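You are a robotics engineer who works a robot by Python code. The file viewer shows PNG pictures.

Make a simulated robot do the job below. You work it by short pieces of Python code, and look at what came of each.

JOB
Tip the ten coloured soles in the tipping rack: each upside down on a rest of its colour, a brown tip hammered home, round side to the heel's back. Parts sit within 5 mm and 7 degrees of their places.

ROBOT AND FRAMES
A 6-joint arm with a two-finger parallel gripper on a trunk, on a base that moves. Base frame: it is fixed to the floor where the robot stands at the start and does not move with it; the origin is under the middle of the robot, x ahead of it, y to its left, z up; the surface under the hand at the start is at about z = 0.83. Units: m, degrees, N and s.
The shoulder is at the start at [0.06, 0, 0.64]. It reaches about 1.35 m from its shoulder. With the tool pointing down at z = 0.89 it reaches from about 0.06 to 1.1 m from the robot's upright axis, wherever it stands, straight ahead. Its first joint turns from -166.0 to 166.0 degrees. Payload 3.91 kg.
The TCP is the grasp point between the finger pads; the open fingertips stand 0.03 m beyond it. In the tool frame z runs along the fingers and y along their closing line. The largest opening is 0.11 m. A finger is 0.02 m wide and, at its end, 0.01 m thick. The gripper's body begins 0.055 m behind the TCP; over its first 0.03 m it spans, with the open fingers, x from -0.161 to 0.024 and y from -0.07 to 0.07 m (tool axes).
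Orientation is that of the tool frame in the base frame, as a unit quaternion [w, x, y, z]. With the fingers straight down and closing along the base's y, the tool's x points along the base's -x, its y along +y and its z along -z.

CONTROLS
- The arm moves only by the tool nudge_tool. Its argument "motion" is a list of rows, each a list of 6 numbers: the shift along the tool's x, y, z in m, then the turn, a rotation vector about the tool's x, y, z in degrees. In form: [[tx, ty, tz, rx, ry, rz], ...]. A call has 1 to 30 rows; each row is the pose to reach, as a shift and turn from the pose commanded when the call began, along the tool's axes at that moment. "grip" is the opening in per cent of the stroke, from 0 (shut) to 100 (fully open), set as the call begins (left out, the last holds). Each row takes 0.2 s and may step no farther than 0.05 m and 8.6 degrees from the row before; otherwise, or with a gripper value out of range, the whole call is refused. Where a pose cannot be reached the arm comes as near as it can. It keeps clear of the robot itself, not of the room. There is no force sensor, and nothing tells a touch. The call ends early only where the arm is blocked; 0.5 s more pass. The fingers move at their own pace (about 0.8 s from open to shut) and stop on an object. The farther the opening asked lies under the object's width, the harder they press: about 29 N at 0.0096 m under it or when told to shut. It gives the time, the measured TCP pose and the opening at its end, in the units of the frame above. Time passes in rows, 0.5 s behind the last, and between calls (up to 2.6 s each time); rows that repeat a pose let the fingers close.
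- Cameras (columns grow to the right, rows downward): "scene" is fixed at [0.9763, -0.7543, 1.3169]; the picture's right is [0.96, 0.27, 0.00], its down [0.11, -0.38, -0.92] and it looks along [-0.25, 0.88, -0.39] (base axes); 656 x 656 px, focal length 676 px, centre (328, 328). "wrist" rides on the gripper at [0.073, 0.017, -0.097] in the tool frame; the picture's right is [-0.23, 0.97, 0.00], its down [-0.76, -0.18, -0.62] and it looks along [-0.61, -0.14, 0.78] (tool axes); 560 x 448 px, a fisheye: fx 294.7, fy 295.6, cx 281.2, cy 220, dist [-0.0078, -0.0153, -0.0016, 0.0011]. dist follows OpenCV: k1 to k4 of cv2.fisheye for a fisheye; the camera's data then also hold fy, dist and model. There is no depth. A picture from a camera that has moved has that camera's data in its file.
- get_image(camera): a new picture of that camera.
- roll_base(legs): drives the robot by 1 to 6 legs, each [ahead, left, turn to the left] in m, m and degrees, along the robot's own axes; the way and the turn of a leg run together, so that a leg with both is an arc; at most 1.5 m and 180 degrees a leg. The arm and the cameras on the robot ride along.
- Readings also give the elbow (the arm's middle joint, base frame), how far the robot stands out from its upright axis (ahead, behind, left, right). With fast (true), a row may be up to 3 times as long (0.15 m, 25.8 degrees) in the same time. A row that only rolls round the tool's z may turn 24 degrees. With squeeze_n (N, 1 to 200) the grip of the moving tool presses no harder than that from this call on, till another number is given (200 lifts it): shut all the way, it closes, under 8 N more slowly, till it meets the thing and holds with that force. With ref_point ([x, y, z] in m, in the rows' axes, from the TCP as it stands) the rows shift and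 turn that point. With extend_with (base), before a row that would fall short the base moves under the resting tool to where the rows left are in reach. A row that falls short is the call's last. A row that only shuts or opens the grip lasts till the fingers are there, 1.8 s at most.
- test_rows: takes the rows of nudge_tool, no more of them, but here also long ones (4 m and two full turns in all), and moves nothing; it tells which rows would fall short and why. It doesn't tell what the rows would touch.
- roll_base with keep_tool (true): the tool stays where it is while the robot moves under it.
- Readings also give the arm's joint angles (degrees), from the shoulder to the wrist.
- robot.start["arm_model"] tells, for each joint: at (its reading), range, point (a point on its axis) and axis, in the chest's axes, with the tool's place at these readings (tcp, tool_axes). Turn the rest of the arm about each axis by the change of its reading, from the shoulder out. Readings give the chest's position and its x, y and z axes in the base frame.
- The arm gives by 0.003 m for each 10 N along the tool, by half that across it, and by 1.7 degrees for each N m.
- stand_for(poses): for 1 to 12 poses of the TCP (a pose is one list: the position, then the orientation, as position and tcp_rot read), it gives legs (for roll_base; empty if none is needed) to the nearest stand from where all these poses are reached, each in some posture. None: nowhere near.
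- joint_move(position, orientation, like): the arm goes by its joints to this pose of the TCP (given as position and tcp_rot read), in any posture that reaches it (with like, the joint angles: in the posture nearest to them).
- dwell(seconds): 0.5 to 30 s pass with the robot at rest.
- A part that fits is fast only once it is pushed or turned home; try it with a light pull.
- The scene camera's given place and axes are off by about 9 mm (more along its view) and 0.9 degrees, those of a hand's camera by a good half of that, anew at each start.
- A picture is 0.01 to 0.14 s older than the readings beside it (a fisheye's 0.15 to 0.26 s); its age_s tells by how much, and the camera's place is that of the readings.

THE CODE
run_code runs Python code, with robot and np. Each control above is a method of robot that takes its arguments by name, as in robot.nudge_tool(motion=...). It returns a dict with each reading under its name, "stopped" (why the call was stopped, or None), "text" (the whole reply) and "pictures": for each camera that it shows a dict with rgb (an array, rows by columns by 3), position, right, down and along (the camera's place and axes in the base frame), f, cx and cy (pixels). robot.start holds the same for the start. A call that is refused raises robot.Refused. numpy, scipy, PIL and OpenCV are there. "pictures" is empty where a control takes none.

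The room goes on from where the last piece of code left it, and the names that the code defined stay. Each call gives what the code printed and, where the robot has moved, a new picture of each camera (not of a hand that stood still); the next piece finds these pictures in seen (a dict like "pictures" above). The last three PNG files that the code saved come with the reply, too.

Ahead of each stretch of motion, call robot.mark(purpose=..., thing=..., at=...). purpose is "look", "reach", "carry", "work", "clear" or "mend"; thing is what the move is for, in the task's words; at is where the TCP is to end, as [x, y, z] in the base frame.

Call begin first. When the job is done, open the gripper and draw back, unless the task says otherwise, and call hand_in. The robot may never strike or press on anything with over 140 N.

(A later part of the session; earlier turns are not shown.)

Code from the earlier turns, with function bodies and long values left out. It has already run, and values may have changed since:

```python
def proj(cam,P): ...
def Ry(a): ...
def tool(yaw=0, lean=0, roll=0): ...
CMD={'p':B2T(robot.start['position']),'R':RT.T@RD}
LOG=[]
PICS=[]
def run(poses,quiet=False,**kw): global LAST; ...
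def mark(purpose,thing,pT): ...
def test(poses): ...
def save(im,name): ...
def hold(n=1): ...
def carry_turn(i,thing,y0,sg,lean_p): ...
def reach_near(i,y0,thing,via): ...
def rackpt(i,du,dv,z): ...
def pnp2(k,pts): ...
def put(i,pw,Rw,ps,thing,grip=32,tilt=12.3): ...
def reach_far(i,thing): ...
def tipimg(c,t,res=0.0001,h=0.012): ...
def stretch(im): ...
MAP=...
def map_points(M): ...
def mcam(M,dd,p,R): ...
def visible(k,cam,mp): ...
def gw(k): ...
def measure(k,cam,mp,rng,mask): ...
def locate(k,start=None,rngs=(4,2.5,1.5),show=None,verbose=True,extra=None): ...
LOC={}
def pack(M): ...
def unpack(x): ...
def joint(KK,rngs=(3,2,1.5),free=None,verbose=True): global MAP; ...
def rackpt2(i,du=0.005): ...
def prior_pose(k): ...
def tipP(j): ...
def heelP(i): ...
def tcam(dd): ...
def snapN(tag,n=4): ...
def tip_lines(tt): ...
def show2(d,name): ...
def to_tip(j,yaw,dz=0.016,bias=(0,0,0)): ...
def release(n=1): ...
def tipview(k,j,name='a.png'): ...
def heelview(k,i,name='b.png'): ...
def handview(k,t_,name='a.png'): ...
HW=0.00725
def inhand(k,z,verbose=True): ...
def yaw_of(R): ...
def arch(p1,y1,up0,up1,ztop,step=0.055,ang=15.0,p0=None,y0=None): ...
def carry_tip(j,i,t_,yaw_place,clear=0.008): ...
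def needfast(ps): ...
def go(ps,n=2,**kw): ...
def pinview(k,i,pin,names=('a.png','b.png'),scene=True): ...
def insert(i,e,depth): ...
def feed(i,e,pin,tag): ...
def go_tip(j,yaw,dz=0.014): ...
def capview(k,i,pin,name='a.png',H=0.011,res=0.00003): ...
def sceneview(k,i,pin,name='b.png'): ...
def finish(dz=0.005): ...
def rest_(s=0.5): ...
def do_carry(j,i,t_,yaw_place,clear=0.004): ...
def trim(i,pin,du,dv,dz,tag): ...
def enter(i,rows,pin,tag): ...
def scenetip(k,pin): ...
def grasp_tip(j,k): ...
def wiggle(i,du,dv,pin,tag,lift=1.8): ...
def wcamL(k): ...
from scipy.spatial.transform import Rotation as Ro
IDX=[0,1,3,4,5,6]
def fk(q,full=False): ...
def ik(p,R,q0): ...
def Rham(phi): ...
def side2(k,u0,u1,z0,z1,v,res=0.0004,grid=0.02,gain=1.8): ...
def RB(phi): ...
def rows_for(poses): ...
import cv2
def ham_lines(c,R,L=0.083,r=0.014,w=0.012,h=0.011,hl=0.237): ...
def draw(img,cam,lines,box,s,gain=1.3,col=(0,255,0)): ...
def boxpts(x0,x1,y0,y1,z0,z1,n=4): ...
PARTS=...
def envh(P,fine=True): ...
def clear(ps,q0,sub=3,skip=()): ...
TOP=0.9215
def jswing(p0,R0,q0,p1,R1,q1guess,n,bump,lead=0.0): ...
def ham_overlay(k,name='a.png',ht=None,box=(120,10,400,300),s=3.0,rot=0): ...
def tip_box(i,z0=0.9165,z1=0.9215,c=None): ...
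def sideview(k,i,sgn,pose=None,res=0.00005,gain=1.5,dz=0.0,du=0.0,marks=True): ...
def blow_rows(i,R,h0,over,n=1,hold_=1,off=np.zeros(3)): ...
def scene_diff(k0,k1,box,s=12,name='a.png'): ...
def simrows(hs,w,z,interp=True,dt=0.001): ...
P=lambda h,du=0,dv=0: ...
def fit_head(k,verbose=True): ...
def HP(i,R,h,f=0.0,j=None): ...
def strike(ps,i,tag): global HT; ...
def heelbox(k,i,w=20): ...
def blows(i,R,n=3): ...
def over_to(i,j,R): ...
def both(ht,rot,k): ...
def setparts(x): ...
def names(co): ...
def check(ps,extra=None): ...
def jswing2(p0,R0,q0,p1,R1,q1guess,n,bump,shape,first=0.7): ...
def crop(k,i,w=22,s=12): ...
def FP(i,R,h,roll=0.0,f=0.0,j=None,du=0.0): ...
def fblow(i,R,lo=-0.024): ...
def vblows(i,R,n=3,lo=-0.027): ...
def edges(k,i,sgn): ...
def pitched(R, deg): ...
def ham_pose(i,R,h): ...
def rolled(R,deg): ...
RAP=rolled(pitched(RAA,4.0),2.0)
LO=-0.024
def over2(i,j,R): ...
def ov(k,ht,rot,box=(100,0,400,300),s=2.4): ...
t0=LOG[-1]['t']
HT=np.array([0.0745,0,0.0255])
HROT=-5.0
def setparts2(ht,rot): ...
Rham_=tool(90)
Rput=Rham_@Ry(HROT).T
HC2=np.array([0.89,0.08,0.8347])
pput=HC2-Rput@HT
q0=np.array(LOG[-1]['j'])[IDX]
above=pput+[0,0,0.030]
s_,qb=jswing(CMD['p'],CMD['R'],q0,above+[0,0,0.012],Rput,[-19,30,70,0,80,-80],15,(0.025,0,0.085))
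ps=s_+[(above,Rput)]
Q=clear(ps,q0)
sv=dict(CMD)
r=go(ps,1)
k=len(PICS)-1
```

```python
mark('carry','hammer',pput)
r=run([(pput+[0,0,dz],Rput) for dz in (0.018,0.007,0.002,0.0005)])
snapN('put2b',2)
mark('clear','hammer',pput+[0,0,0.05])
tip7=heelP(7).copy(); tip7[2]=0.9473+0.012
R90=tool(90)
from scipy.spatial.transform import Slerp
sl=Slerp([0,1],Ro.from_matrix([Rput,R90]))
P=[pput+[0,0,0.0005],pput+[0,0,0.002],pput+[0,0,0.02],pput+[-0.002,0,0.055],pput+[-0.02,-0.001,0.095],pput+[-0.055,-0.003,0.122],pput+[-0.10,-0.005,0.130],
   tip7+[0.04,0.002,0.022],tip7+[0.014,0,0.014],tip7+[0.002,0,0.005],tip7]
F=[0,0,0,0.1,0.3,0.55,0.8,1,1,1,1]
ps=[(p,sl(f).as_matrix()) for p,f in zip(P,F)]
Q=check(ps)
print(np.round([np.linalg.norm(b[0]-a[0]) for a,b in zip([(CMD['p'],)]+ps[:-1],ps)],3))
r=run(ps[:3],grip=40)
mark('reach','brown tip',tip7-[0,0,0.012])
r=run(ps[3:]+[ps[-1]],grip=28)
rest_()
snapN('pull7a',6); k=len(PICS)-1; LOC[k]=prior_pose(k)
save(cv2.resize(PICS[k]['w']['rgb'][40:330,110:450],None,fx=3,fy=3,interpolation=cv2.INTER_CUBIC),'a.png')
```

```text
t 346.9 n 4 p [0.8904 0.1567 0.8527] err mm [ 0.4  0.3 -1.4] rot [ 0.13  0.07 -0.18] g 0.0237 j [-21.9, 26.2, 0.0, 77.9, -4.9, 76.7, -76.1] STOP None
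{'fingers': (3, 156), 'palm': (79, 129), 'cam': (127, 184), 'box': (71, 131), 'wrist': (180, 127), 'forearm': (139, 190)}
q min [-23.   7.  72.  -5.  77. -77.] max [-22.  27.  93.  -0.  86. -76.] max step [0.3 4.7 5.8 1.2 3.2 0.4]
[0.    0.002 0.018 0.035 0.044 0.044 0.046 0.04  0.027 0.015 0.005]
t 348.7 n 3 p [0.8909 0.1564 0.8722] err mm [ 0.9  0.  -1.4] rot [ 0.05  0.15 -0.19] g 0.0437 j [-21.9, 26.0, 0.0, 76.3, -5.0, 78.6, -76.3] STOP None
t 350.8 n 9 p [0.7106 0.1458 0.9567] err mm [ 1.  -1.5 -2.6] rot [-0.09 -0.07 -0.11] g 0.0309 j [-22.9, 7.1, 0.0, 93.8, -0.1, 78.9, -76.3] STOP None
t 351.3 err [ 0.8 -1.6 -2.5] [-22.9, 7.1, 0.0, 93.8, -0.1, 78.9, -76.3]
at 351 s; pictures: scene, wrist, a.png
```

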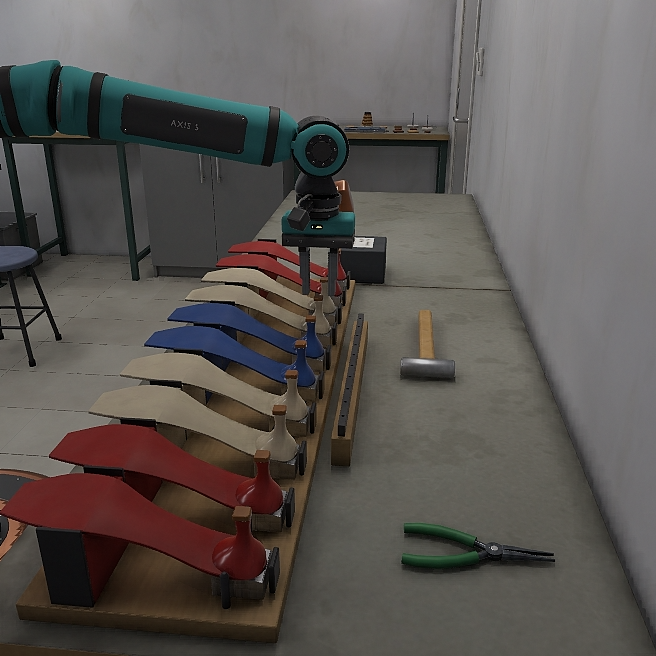

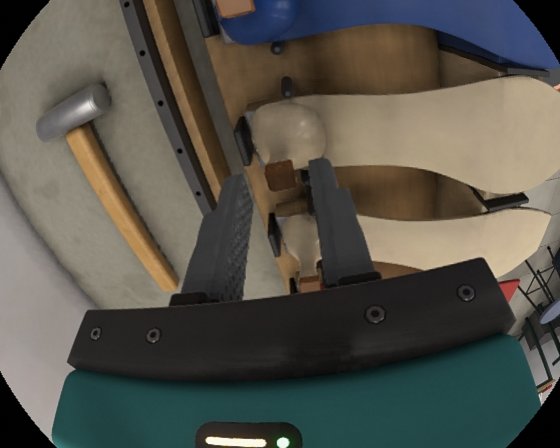

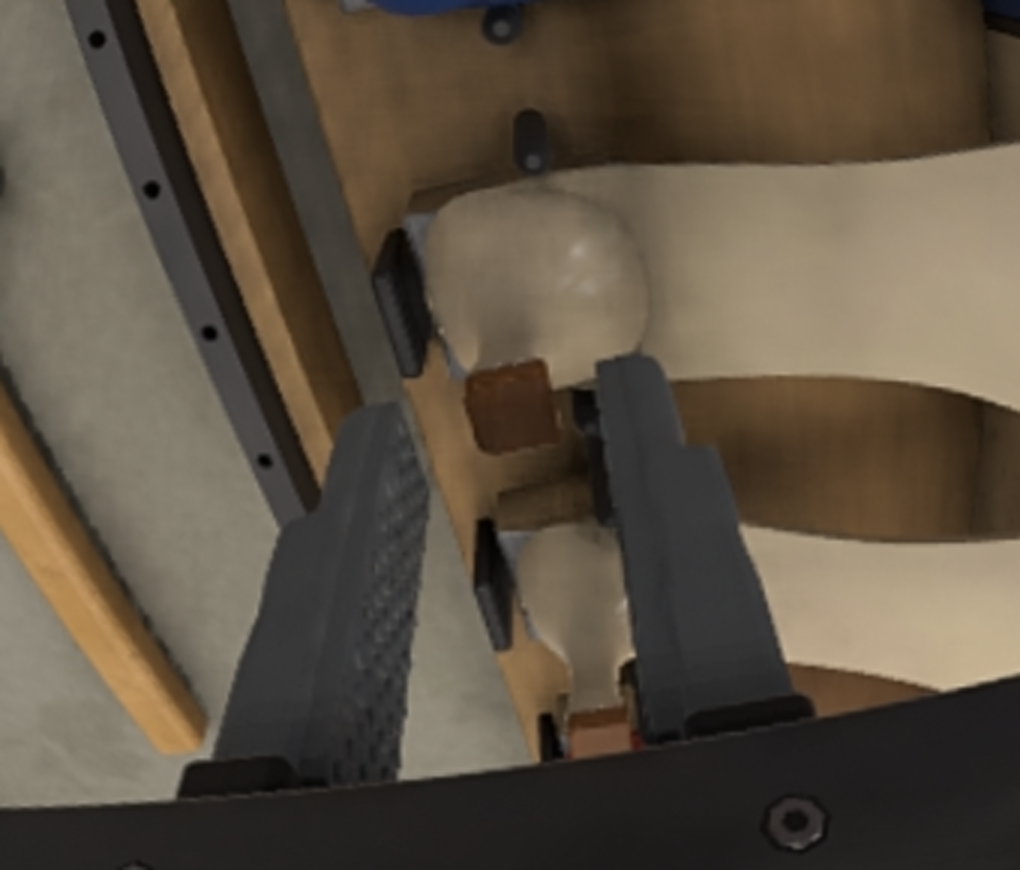

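```python
def toolview(k,z,half=0.02,res=0.00005,gain=1.8,cx=0,cy=0):
    d=PICS[k]; c=tcam(d)
    xs=cx+np.arange(half,-half,-res); ys=cy+np.arange(-half,half,res)
    Y,X=np.meshgrid(ys,xs); q=proj(c,np.c_[X.ravel(),Y.ravel(),np.full(X.size,z)])
    im=cv2.remap(d['w']['rgb'].astype(np.float32),q[:,0].reshape(X.shape).astype(np.float32),q[:,1].reshape(X.shape).astype(np.float32),cv2.INTER_CUBIC)
    im=np.ascontiguousarray(np.clip(im*gain,0,255).astype(np.uint8)); n=im.shape[0]
    for t in range(-int(half*1e3)+1,int(half*1e3)):
        a=int((half+t*1e-3)/res); L=16 if t%5==0 else 8
        cv2.line(im,(a,0),(a,L),(255,255,0),1); cv2.line(im,(0,a),(L,a),(255,255,0),1)
    cv2.line(im,(n//2,0),(n//2,n),(0,255,0),1); cv2.line(im,(0,n//2),(n,n//2),(0,255,0),1)
    return im
try:
    print(locate(k))
except Exception as e: print(e)
print(LOC[k][0], prior_pose(k)[0], heelP(7), HW)
z=LOC[k][0][2]-TOP
save(toolview(k,z),'a.png')
```

```text
142 pull7a n 107 inl 100 true-cmd rot [-0.04  0.02  0.07] mm [-0.3 -0.1 -2.3] sd [0.4 0.1 0.4] prior [ 0.6 -0.  -1.8]
(array([0.7094, 0.1471, 0.957 ]), array([[ 0.0012, -1.    , -0.0004],
       [-1.    , -0.0012, -0.0006],
       [ 0.0006,  0.0004, -1.    ]]))
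[0.7102 0.1472 0.9575] [0.7102 0.1472 0.9575] [0.7097 0.1473 0.9157] 0.00725
at 351 s; pictures: a.png
```

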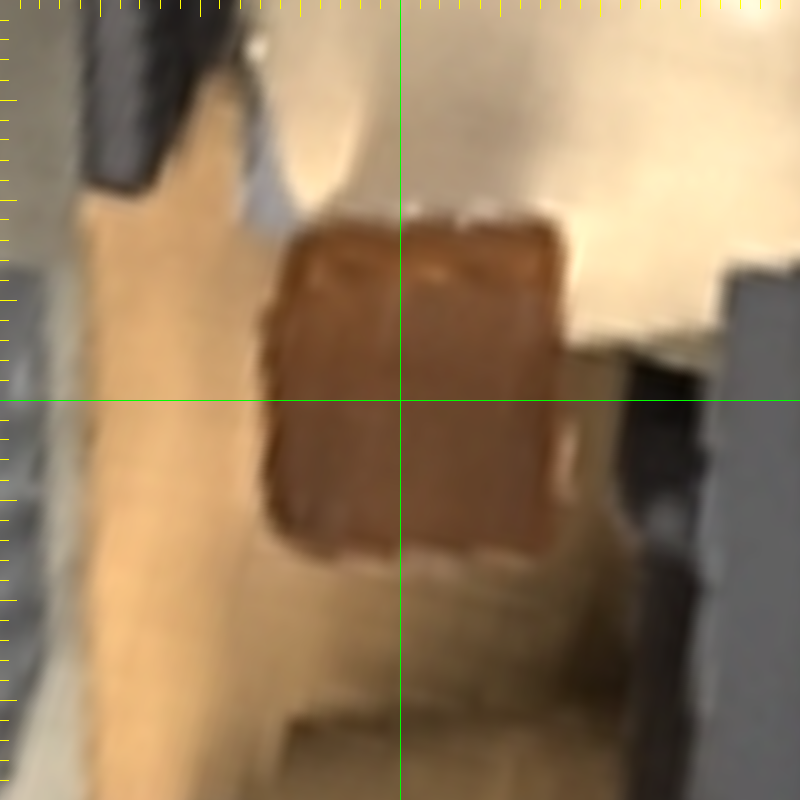

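```python
pg=CMD['p']+np.array([-0.0002,0,-0.0102])
mark('reach','brown tip',pg)
r=run([(CMD['p']+[0,0,-0.006],R90),(pg,R90)],grip=22)
r=run(hold(1),grip=0,squeeze_n=9)
snapN('pull7g',8); kg=len(PICS)-1
mark('work','brown tip',pg+[0,0,0.0035])
r=run([(pg+[0,0,0.002],R90),(pg+[0,0,0.004],R90),(pg+[0,0,0.004],R90)])
snapN('pull7u',8); ku=len(PICS)-1
print(locate(kg)[0],locate(ku)[0])
save(np.hstack([cv2.resize(np.clip(PICS[kk]['w']['rgb'][70:230,210:370]*1.4,0,255).astype(np.uint8),None,fx=5,fy=5,interpolation=cv2.INTER_CUBIC) for kk in (kg,ku)]),'a.png')
scene_diff(kg,ku,(290,275,350,345),s=9,name='c.png')
```

```text
t 352.1 n 2 p [0.7101 0.1458 0.948 ] err mm [ 0.6 -1.5 -1.1] rot [-0.16  0.01 -0.11] g 0.0238 j [-22.9, 7.2, 0.0, 94.6, -0.1, 78.2, -76.3] STOP None
t 353.0 n 1 p [0.7106 0.146  0.9485] err mm [ 1.1 -1.3 -0.6] rot [-0.14  0.34 -0.11] g 0.0145 j [-22.9, 7.3, 0.0, 94.4, -0.2, 78.4, -76.3] STOP None
t 353.8 n 3 p [0.7097 0.1467 0.9528] err mm [ 0.2 -0.6 -0.3] rot [-0.22  0.26 -0.11] g 0.0144 j [-23.0, 7.2, 0.0, 94.1, -0.2, 78.8, -76.2] STOP None
143 pull7g n 104 inl 91 true-cmd rot [-0.16  0.1   0.05] mm [-0.7 -0.6  0.2] sd [0.4 0.1 0.3] prior [ 1.  -0.2 -0.5]
144 pull7u n 105 inl 99 true-cmd rot [-0.15  0.09  0.05] mm [-0.3 -0.6 -1. ] sd [0.4 0.1 0.4] prior [ 0.9 -0.2  0. ]
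[0.7088 0.1467 0.9493] [0.7091 0.1466 0.9521]
at 354 s; pictures: scene, wrist, a.png, c.png
```

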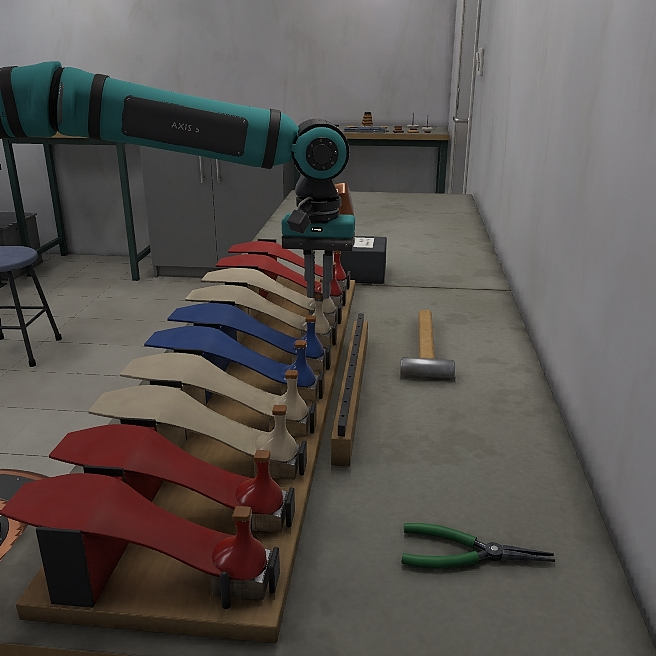

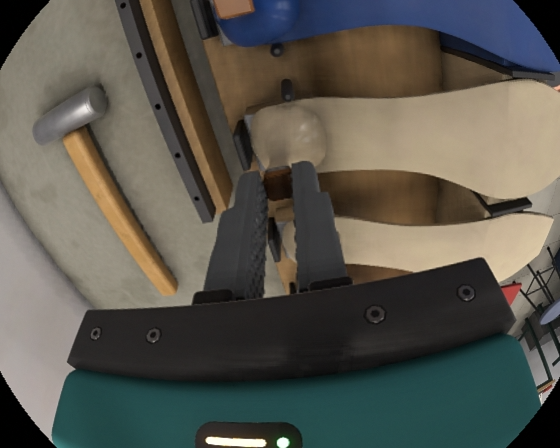

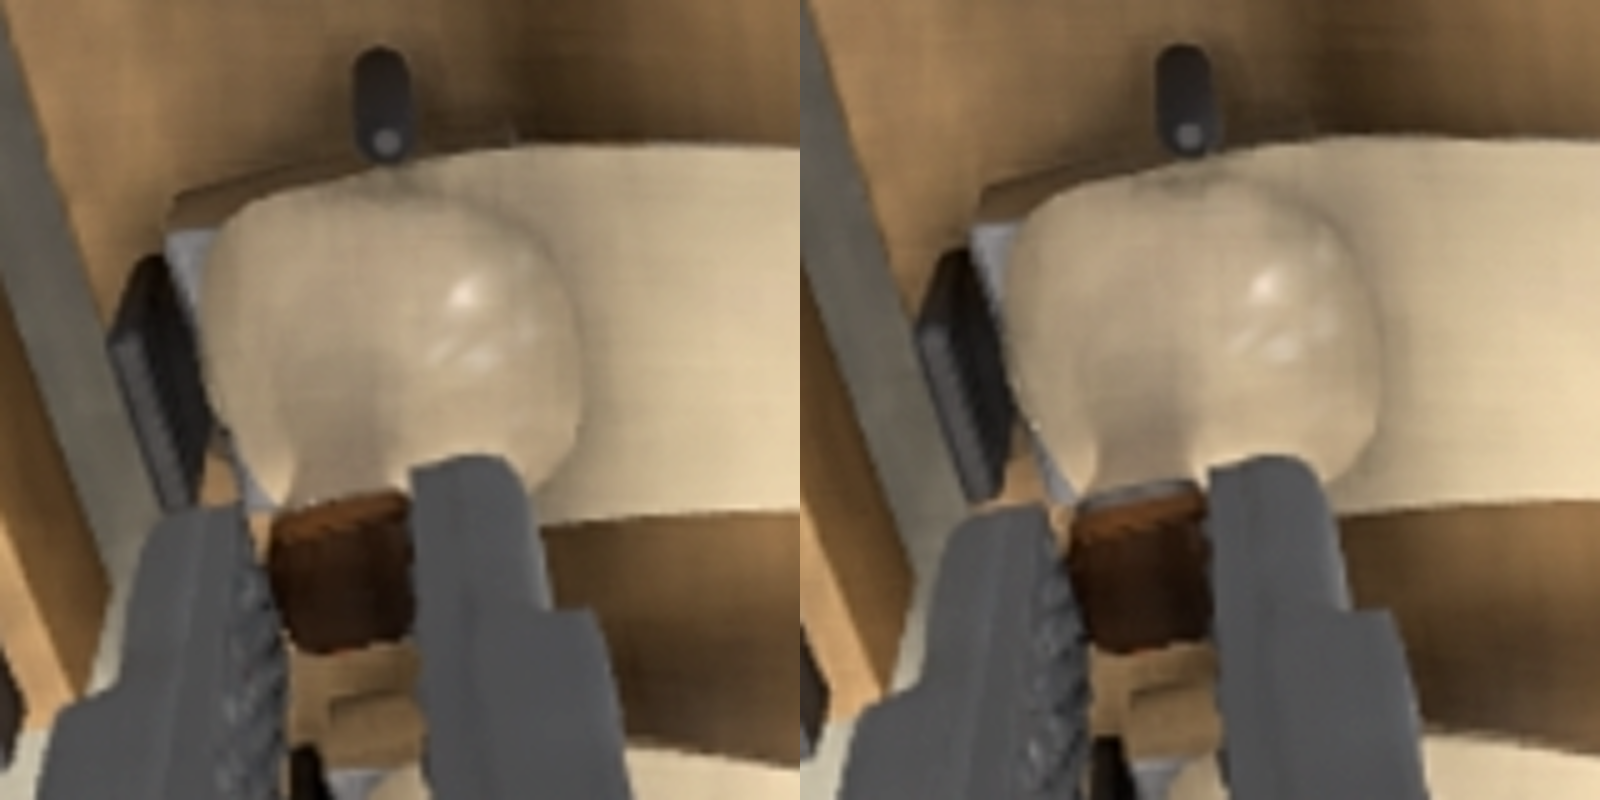

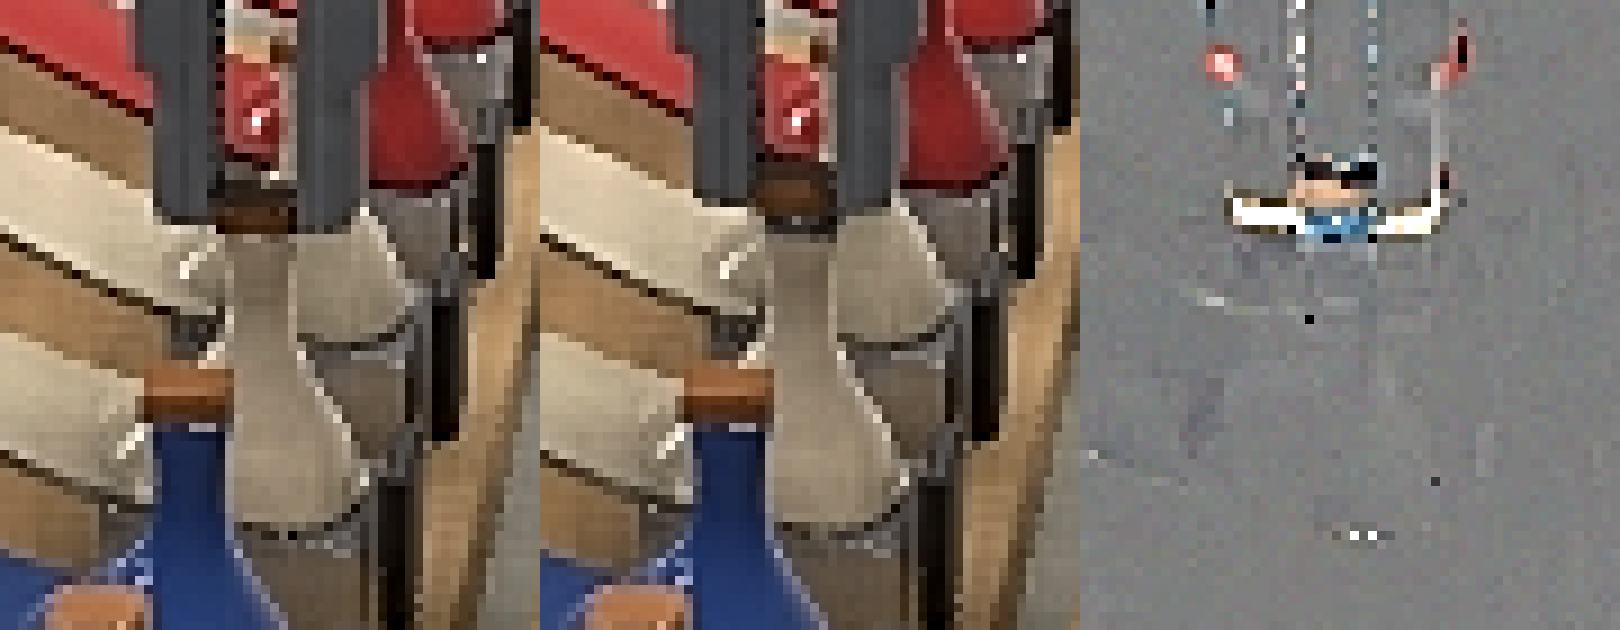

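```python
# where the hammer lies, from the last wrist picture
d=PICS[ku]; pt,Rt=LOC[ku]; wc=mcam(MAP,d,pt,Rt)
def flatham(c,yaw): return [c+(tool(yaw)@P.T).T for P in ham_lines(np.zeros(3),np.eye(3),L=0.082,w=0.0115,h=0.009)]
save(draw(d['w']['rgb'],wc,flatham(HC2,90),(20,60,220,310),4),'b.png')
mark('work','brown tip',pg)
r=run([(pg+[0,0,0.001],R90),(pg+[0,0,-0.0012],R90)])
mark('clear','brown tip',pg+[0,0,0.02])
r=run(hold(1),grip=22,squeeze_n=200)
pH=np.array([HC2[0]+0.0005,HC2[1]+0.0255,0.8535])
P=[pg+[0,0,0.006],pg+[0.002,0,0.018],pg+[0.02,-0.004,0.028],pg+[0.06,-0.014,0.030],pg+[0.11,-0.026,0.020],pH+[-0.028,0.006,0.088],pH+[-0.006,0.001,0.056],pH+[0,0,0.034],pH+[0,0,0.026]]
ps=[(p,R90) for p in P]
Q=check(ps)
print(np.round([np.linalg.norm(b[0]-a[0]) for a,b in zip([(CMD['p'],)]+ps[:-1],ps)],3))
mark('reach','hammer',pH)
r=go(ps,1,grip=42)
snapN('ham3a',4); k=len(PICS)-1; LOC[k]=prior_pose(k)
save(toolview(k,LOC[k][0][2]-0.8347,half=0.05,res=0.0001,gain=1.4,cx=0.0),'a.png')
```

```text
Traceback (most recent call last):
  File "code180", line 3, in <module>
    d=PICS[ku]; pt,Rt=LOC[ku]; wc=mcam(MAP,d,pt,Rt)
                      ~~~^^^^
KeyError: 144
at 354 s; pictures: none, as the robot has not moved
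```

```python
LOC[ku]=locate(ku); LOC[kg]=locate(kg)
d=PICS[ku]; pt,Rt=LOC[ku]; wc=mcam(MAP,d,pt,Rt)
def flatham(c,yaw): return [c+(tool(yaw)@P.T).T for P in ham_lines(np.zeros(3),np.eye(3),L=0.082,w=0.0115,h=0.009)]
save(draw(d['w']['rgb'],wc,flatham(HC2,90),(20,60,220,310),4),'b.png')
pH=np.array([HC2[0]+0.0005,HC2[1]+0.0255,0.8535])
P=[pg+[0,0,0.006],pg+[0.002,0,0.018],pg+[0.02,-0.004,0.028],pg+[0.06,-0.014,0.030],pg+[0.105,-0.025,0.021],pH+[-0.034,0.007,0.092],pH+[-0.008,0.002,0.060],pH+[0,0,0.036],pH+[0,0,0.026]]
ps=[(p,R90) for p in P]
Q=check(ps)
print(np.round([np.linalg.norm(b[0]-a[0]) for a,b in zip([(CMD['p'],)]+ps[:-1],ps)],3))
mark('work','brown tip',pg)
r=run([(pg+[0,0,0.001],R90),(pg+[0,0,-0.0012],R90)])
mark('clear','brown tip',pg+[0,0,0.02])
r=run(hold(1),grip=22,squeeze_n=200)
mark('reach','hammer',pH)
r=go(ps,1,grip=42)
snapN('ham3a',4); k=len(PICS)-1; LOC[k]=prior_pose(k)
save(toolview(k,LOC[k][0][2]-0.8347,half=0.05,res=0.0001,gain=1.4,cx=0.0),'a.png')
```

```text
144 pull7u n 105 inl 99 true-cmd rot [-0.15  0.09  0.05] mm [-0.3 -0.6 -1. ] sd [0.4 0.1 0.4] prior [ 0.9 -0.2  0. ]
143 pull7g n 104 inl 91 true-cmd rot [-0.16  0.1   0.05] mm [-0.7 -0.6  0.2] sd [0.4 0.1 0.3] prior [ 1.  -0.2 -0.5]
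{'fingers': (3, 156), 'palm': (80, 129), 'cam': (123, 184), 'box': (107, 131), 'wrist': (192, 127), 'forearm': (157, 190)}
q min [-23.   7.  75.  -0.  78. -82.] max [-17.  25.  94.  -0.  83. -76.] max step [1.5 4.3 4.9 0.1 2.  1.5]
[0.002 0.012 0.021 0.041 0.047 0.05  0.042 0.025 0.01 ]
t 354.4 n 2 p [0.7087 0.1474 0.9487] err mm [-0.8  0.2  0.8] rot [-0.3   0.35 -0.11] g 0.0144 j [-23.0, 7.3, 0.0, 94.5, -0.2, 78.4, -76.1] STOP None
t 355.1 n 1 p [0.7087 0.1477 0.9484] err mm [-0.8  0.5  0.5] rot [ 0.16 -0.01 -0.11] g 0.0246 j [-23.0, 7.2, 0.0, 94.6, 0.1, 78.0, -76.3] STOP None
t 357.3 n 10 p [0.8902 0.1058 0.8779] err mm [-0.3  0.3 -1.6] rot [ 0.09  0.07 -0.18] g 0.0466 j [-17.3, 24.6, 0.0, 77.7, 0.0, 77.5, -82.0] STOP None
at 357 s; pictures: scene, wrist, b.png, a.png
```

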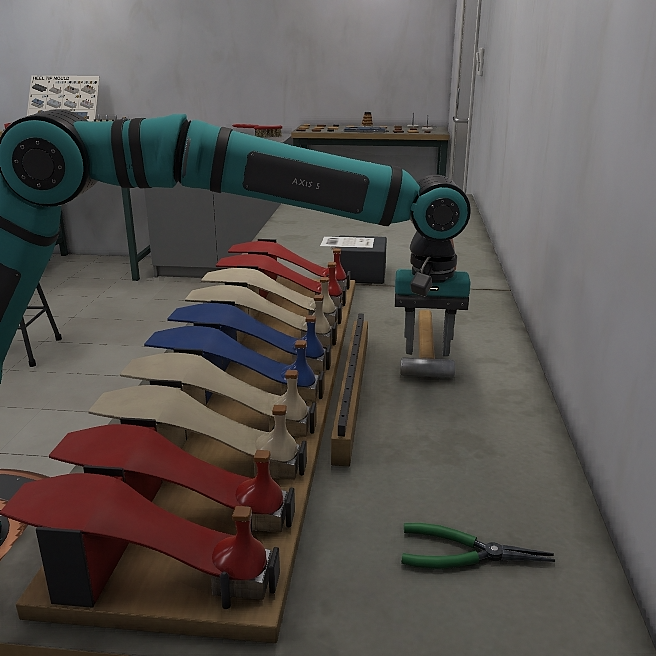

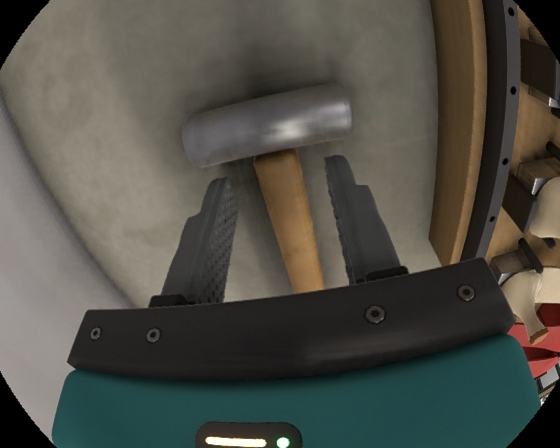

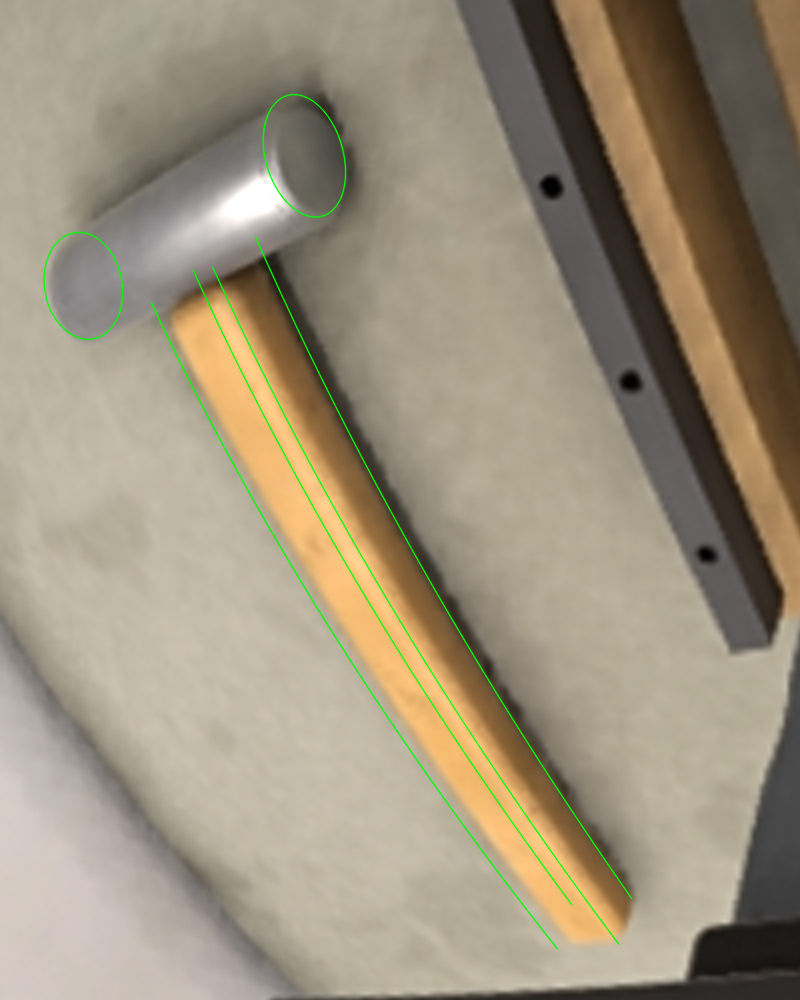

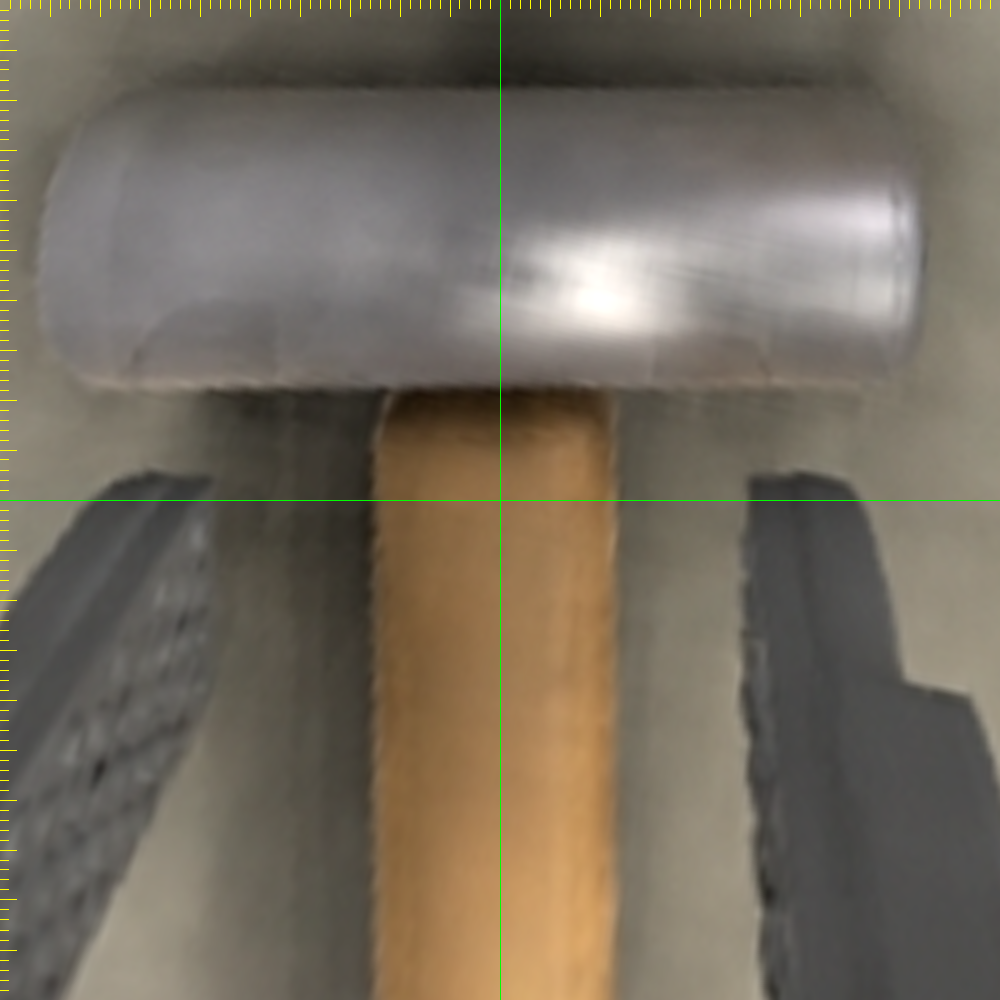

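```python
pH=np.array([CMD['p'][0]-0.0002,CMD['p'][1]-0.0004,0.8535])
mark('reach','hammer',pH)
r=run([(pH+[0,0,dz],R90) for dz in (0.014,0.004,0.0)])
r=run(hold(1),grip=0)
snapN('ham3g',4); k=len(PICS)-1; LOC[k]=prior_pose(k)
HT=np.array([0.0258,0,0.0182]); HROT=0.0; setparts2(HT,0)
save(ov(k,HT,0,box=(120,40,400,300),s=3.5),'a.png')
DU=0.002
for phi in (14,18,20):
    RA7=Rham(phi)
    print(phi); q,e=ik(*HP(7,RA7,-0.012),np.array([-6,21,98,80,105,-30.])); print(np.round(q),e)
    sv=dict(CMD); CMD['p'],CMD['R']=HP(7,RA7,0.05); _=clear([HP(7,RA7,-0.016)],q,skip=('head',)); CMD.update(sv)
```

```text
t 358.3 n 3 p [0.8898 0.105  0.8509] err mm [-0.5 -0.1 -2.6] rot [ 0.09  0.07 -0.18] g 0.0466 j [-17.2, 25.1, 0.0, 79.8, 0.0, 75.0, -82.0] STOP None
t 359.1 n 1 p [0.89   0.1049 0.8514] err mm [-0.3 -0.2 -2.1] rot [ 0.01  0.16 -0.11] g 0.0239 j [-17.2, 25.1, 0.0, 79.7, 0.0, 75.1, -82.0] STOP None
14
[ -5.  19. 101.  81. 105. -31.] 7.260858581048524e-11
{'handle': (34, 130), 'fingers': (16, 312), 'palm': (-11, 267), 'cam': (44, 357), 'box': (71, 140), 'wrist': (12, 226), 'forearm': (23, 284)}
q min [ -5.  19. 101.  81. 105. -32.] max [ -5.  19. 101.  81. 105. -32.] max step [0.  0.2 0.2 0.1 0.1 0.4]
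18
[ -6.  20.  99.  79. 109. -31.] 4.163336342344337e-11
{'handle': (12, 134), 'fingers': (16, 308), 'palm': (9, 260), 'cam': (44, 346), 'box': (71, 134), 'wrist': (12, 212), 'forearm': (21, 270)}
q min [ -6.  20. 100.  79. 108. -32.] max [ -6.  20. 100.  79. 108. -32.] max step [0.  0.2 0.2 0.1 0.1 0.4]
20
[ -6.  21.  98.  78. 110. -31.] 4.198863479132342e-10
{'handle': (12, 136), 'fingers': (16, 306), 'palm': (9, 257), 'cam': (44, 340), 'box': (71, 131), 'wrist': (26, 205), 'forearm': (28, 263)}
q min [ -6.  21.  99.  78. 110. -32.] max [ -6.  21.  99.  78. 110. -32.] max step [0.  0.2 0.2 0.1 0.1 0.4]
at 359 s; pictures: scene, wrist, a.png
```

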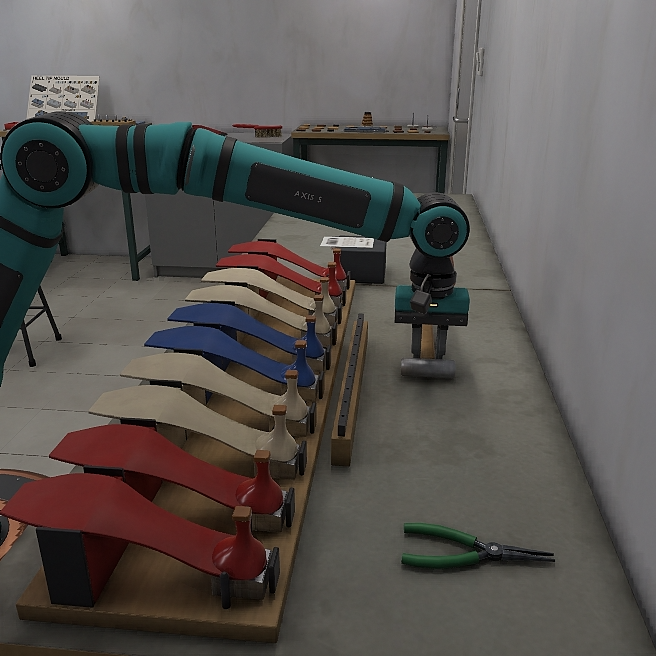

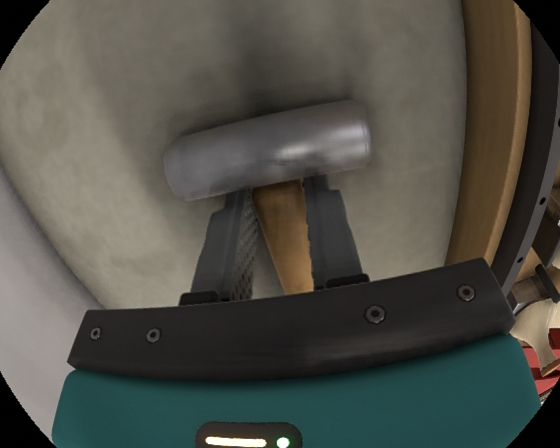

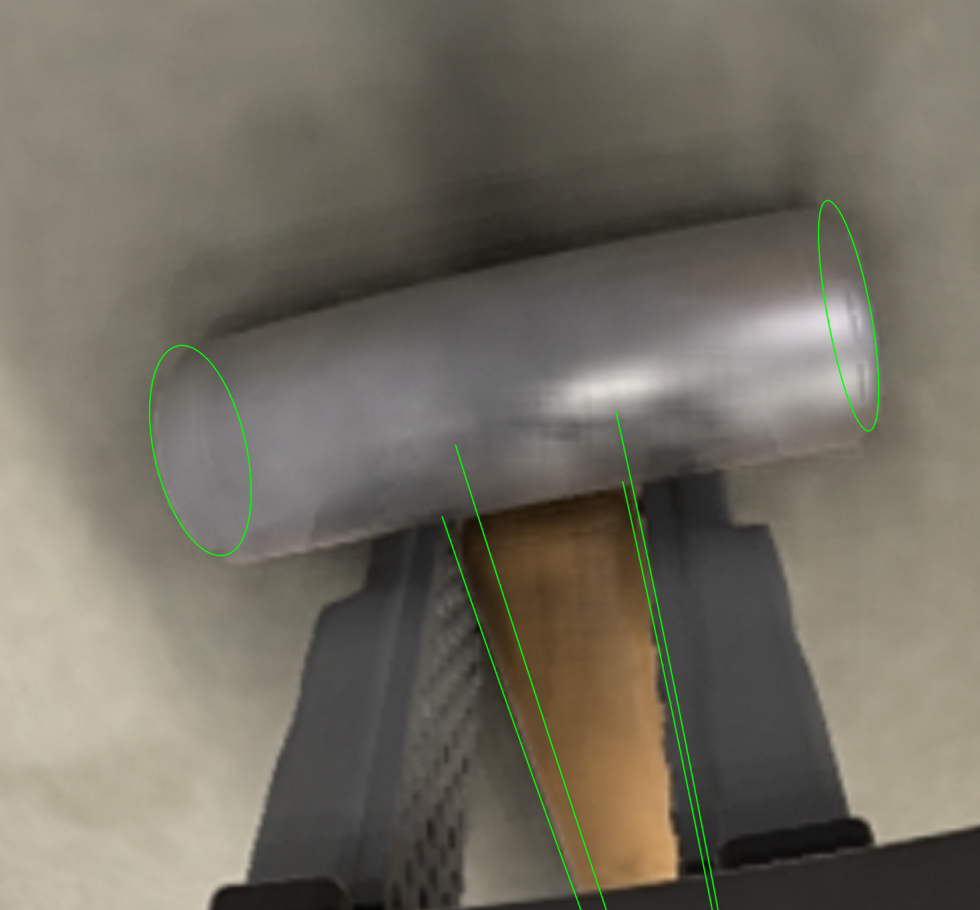

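```python
HT=np.array([0.0243,0,0.0178]); setparts2(HT,0)
RA7=pitched(Rham(20),1.5)
q0=np.array(LOG[-1]['j'])[IDX]
p_start=CMD['p'].copy()
upn=[(p_start+np.array(d),R90) for d in ([0,0,0.006],[0,0,0.022],[0,0,0.045])]
tgt=ham_pose(7,RA7,0.045)
s_,qb=jswing(upn[-1][0],R90,q0,tgt,RA7,[-6,19,95,79,110,-25],14,(0.03,0,0.075))
ps=upn+s_
sv=dict(CMD); CMD['p'],CMD['R']=ps[3]; Q=clear(ps[4:],q0); CMD.update(sv)
print(np.round([np.linalg.norm(b[0]-a[0]) for a,b in zip([(CMD['p'],)]+ps[:-1],ps)],3))
test(ps)
```

```text
{'head': (42, 150), 'handle': (53, 103), 'fingers': (54, 158), 'palm': (72, 127), 'cam': (108, 187), 'box': (134, 63), 'wrist': (78, 118), 'forearm': (79, 183)}
q min [-17.  18.  72.   5.  84. -78.] max [ -6.  25.  95.  79. 110. -26.] max step [1.  1.  5.8 7.4 9.  6.3]
[0.006 0.016 0.023 0.005 0.013 0.021 0.023 0.022 0.021 0.019 0.018 0.016 0.015 0.015 0.014 0.01  0.004]
every row is in reach
at 359 s; pictures: scene, wrist
```

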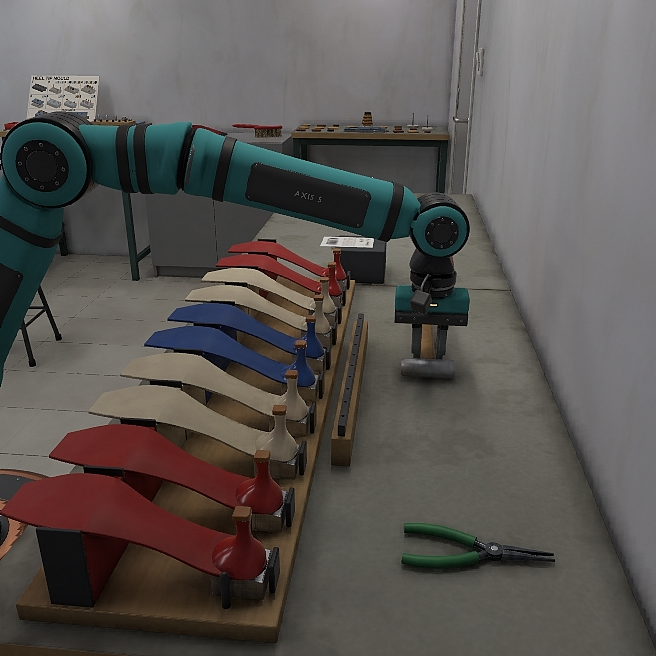

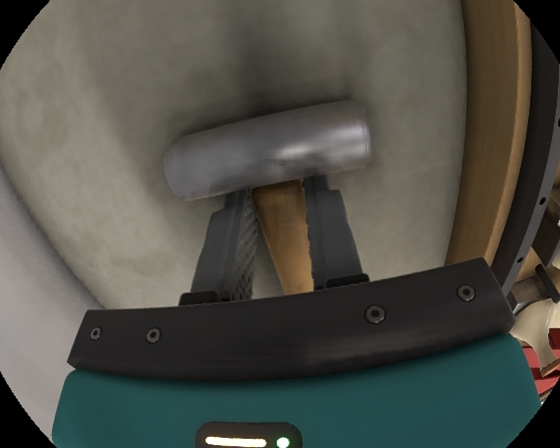

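```python
mark('carry','hammer',tgt)
ps2=ps[:3]+ps[4:]
r=go(ps2,1)
snapN('H7a',6); k=len(PICS)-1; LOC[k]=prior_pose(k)
save(ov(k,HT,0,box=(40,40,400,300),s=3.5),'a.png')
save(sideview(k,7,-1),'b.png')
```

```text
t 362.7 n 17 p [0.7411 0.1392 1.0057] err mm [ 0.8 -0.7 -2.3] rot [-0.33 -0.05  0.06] g 0.0239 j [-6.1, 18.0, 0.0, 95.1, 78.7, 110.6, -25.7] STOP None
at 363 s; pictures: scene, wrist, a.png, b.png
```

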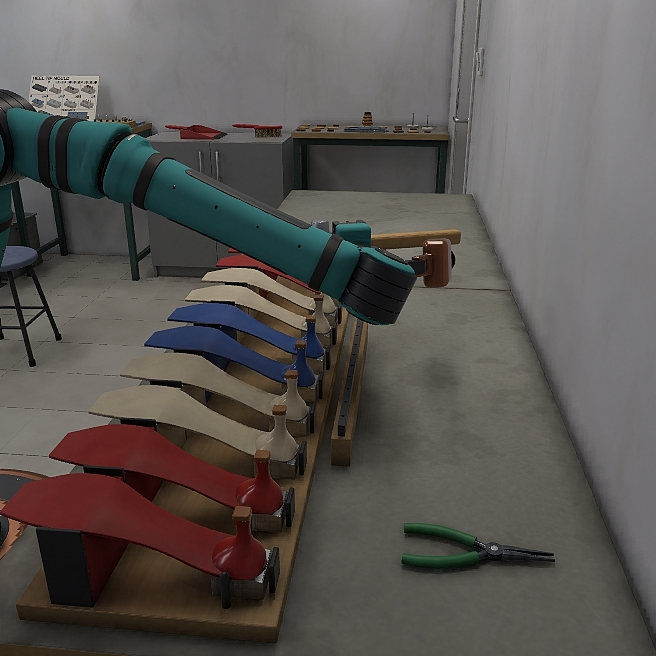

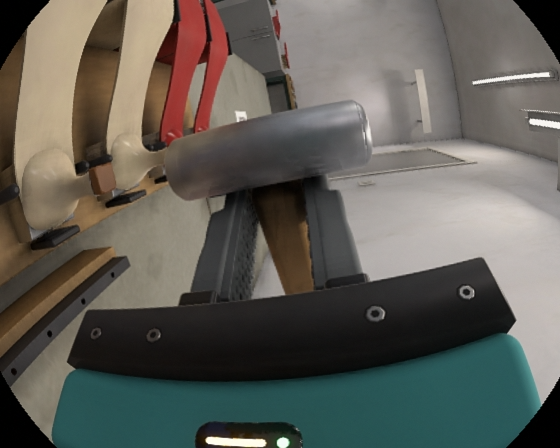

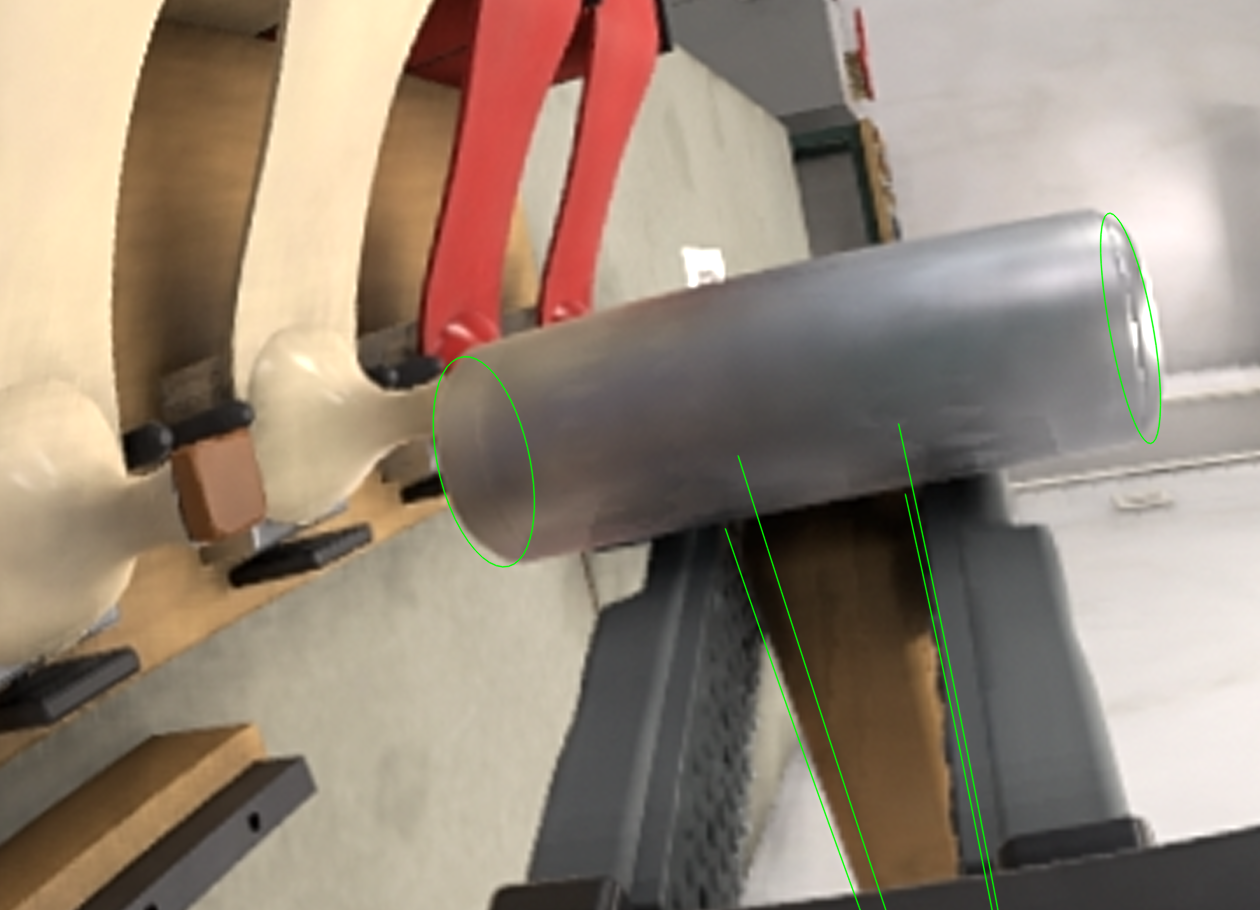

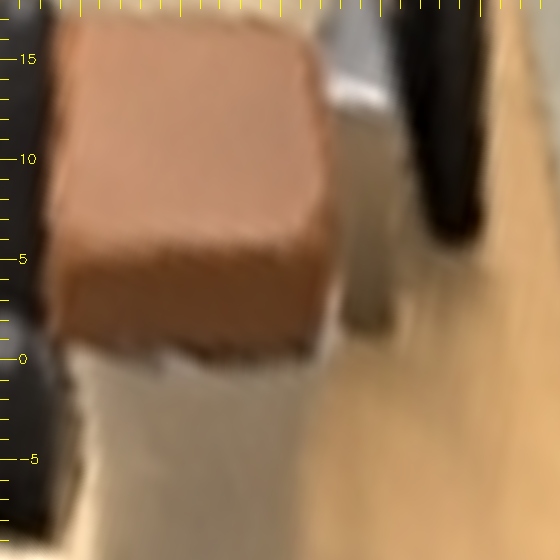

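```python
try:
    L=locate(k); save(sideview(k,7,-1,pose=L),'b.png')
except Exception as e: print(e)
scene_diff(130,k,(290,285,350,370),s=8,name='c.png')
scene_diff(130,k-1,(290,285,350,370),s=8,name='d.png')
```

```text
147 H7a n 63 inl 49 true-cmd rot [0.89 0.17 0.91] mm [ 1.7  6.1 -9.2] sd [1.  0.8 1.4] prior [ 0.5 -0.4 -1.2]
at 363 s; pictures: b.png, c.png, d.png
```

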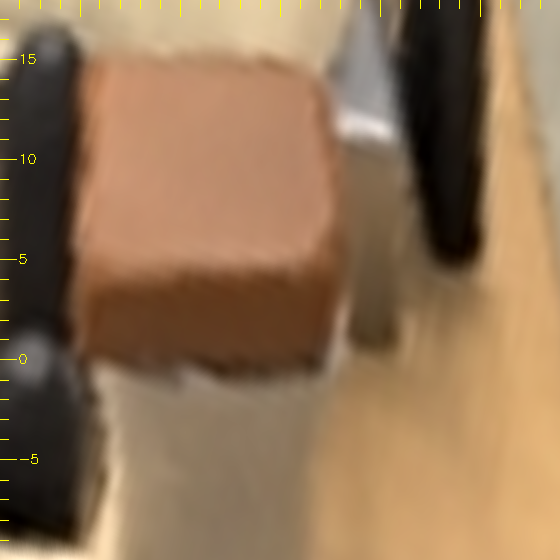

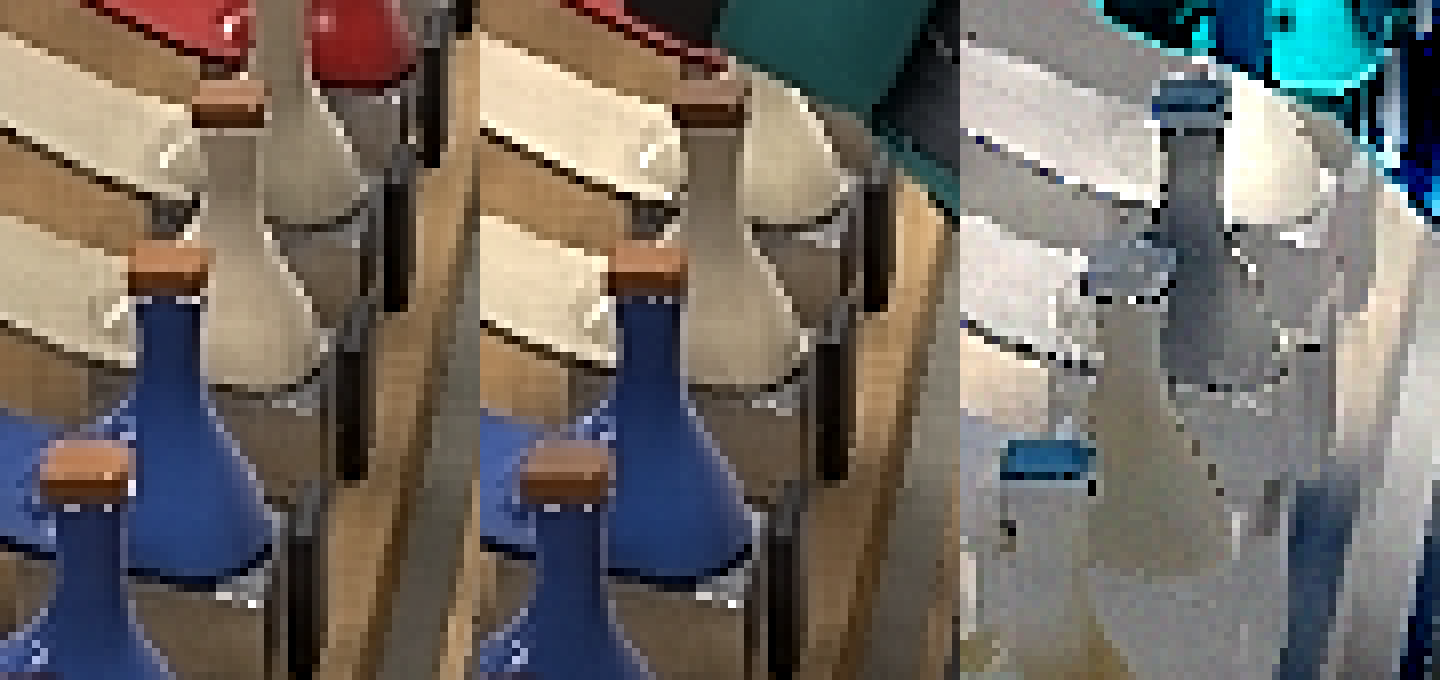

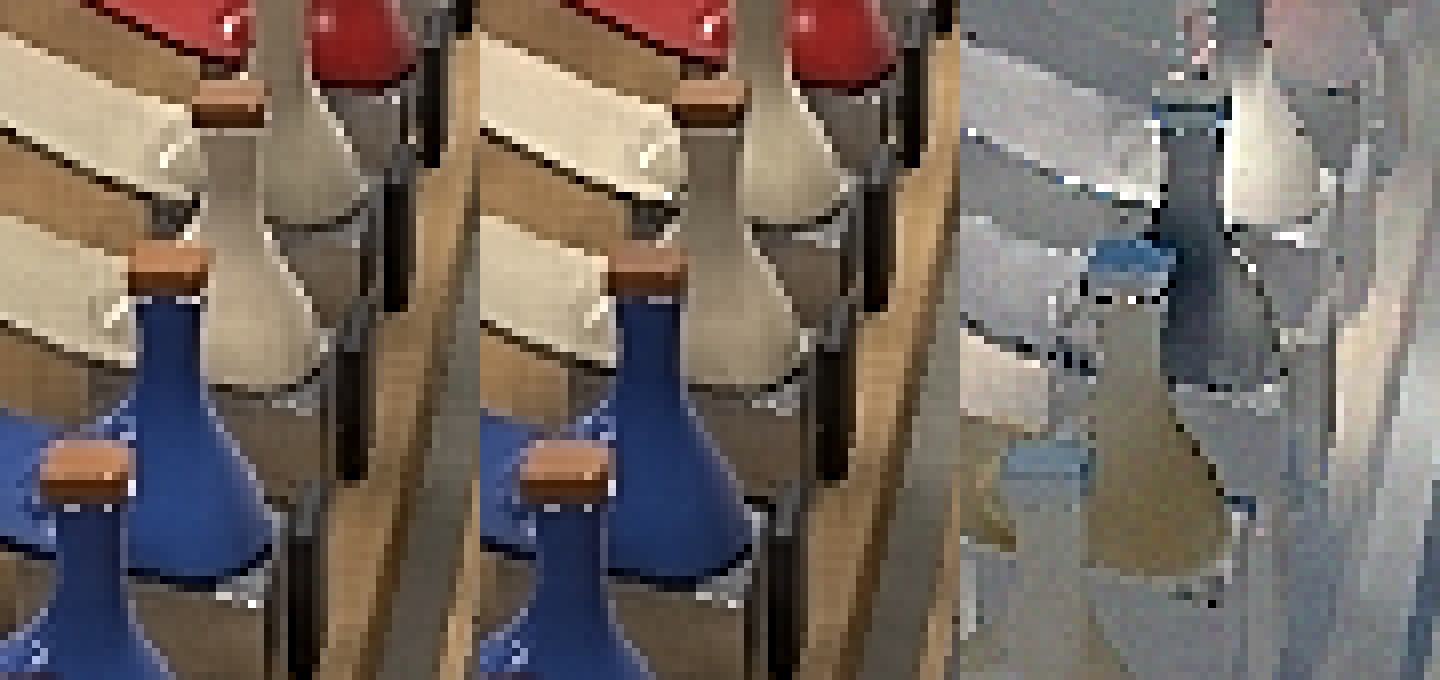

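```python
DU=-0.0015
ps=[HP(7,RA7,0.056),HP(7,RA7,-0.013),HP(7,RA7,-0.015),HP(7,RA7,-0.015)]
mark('work','brown tip',ps[-1][0])
r=run(ps,fast=True)
snapN('H7b',6); k=len(PICS)-1; LOC[k]=prior_pose(k)
save(ov(k,HT,0,box=(40,40,400,300),s=3.5),'a.png')
save(sideview(k,7,-1),'b.png')
```

```text
t 363.6 n 4 p [0.7394 0.1379 0.9619] err mm [ 2.7 -2.  13.9] rot [ 1.27  1.15 -0.36] g 0.024 j [-6.0, 19.8, 0.0, 98.5, 78.6, 110.2, -29.8] STOP None
at 364 s; pictures: scene, wrist, a.png, b.png
```

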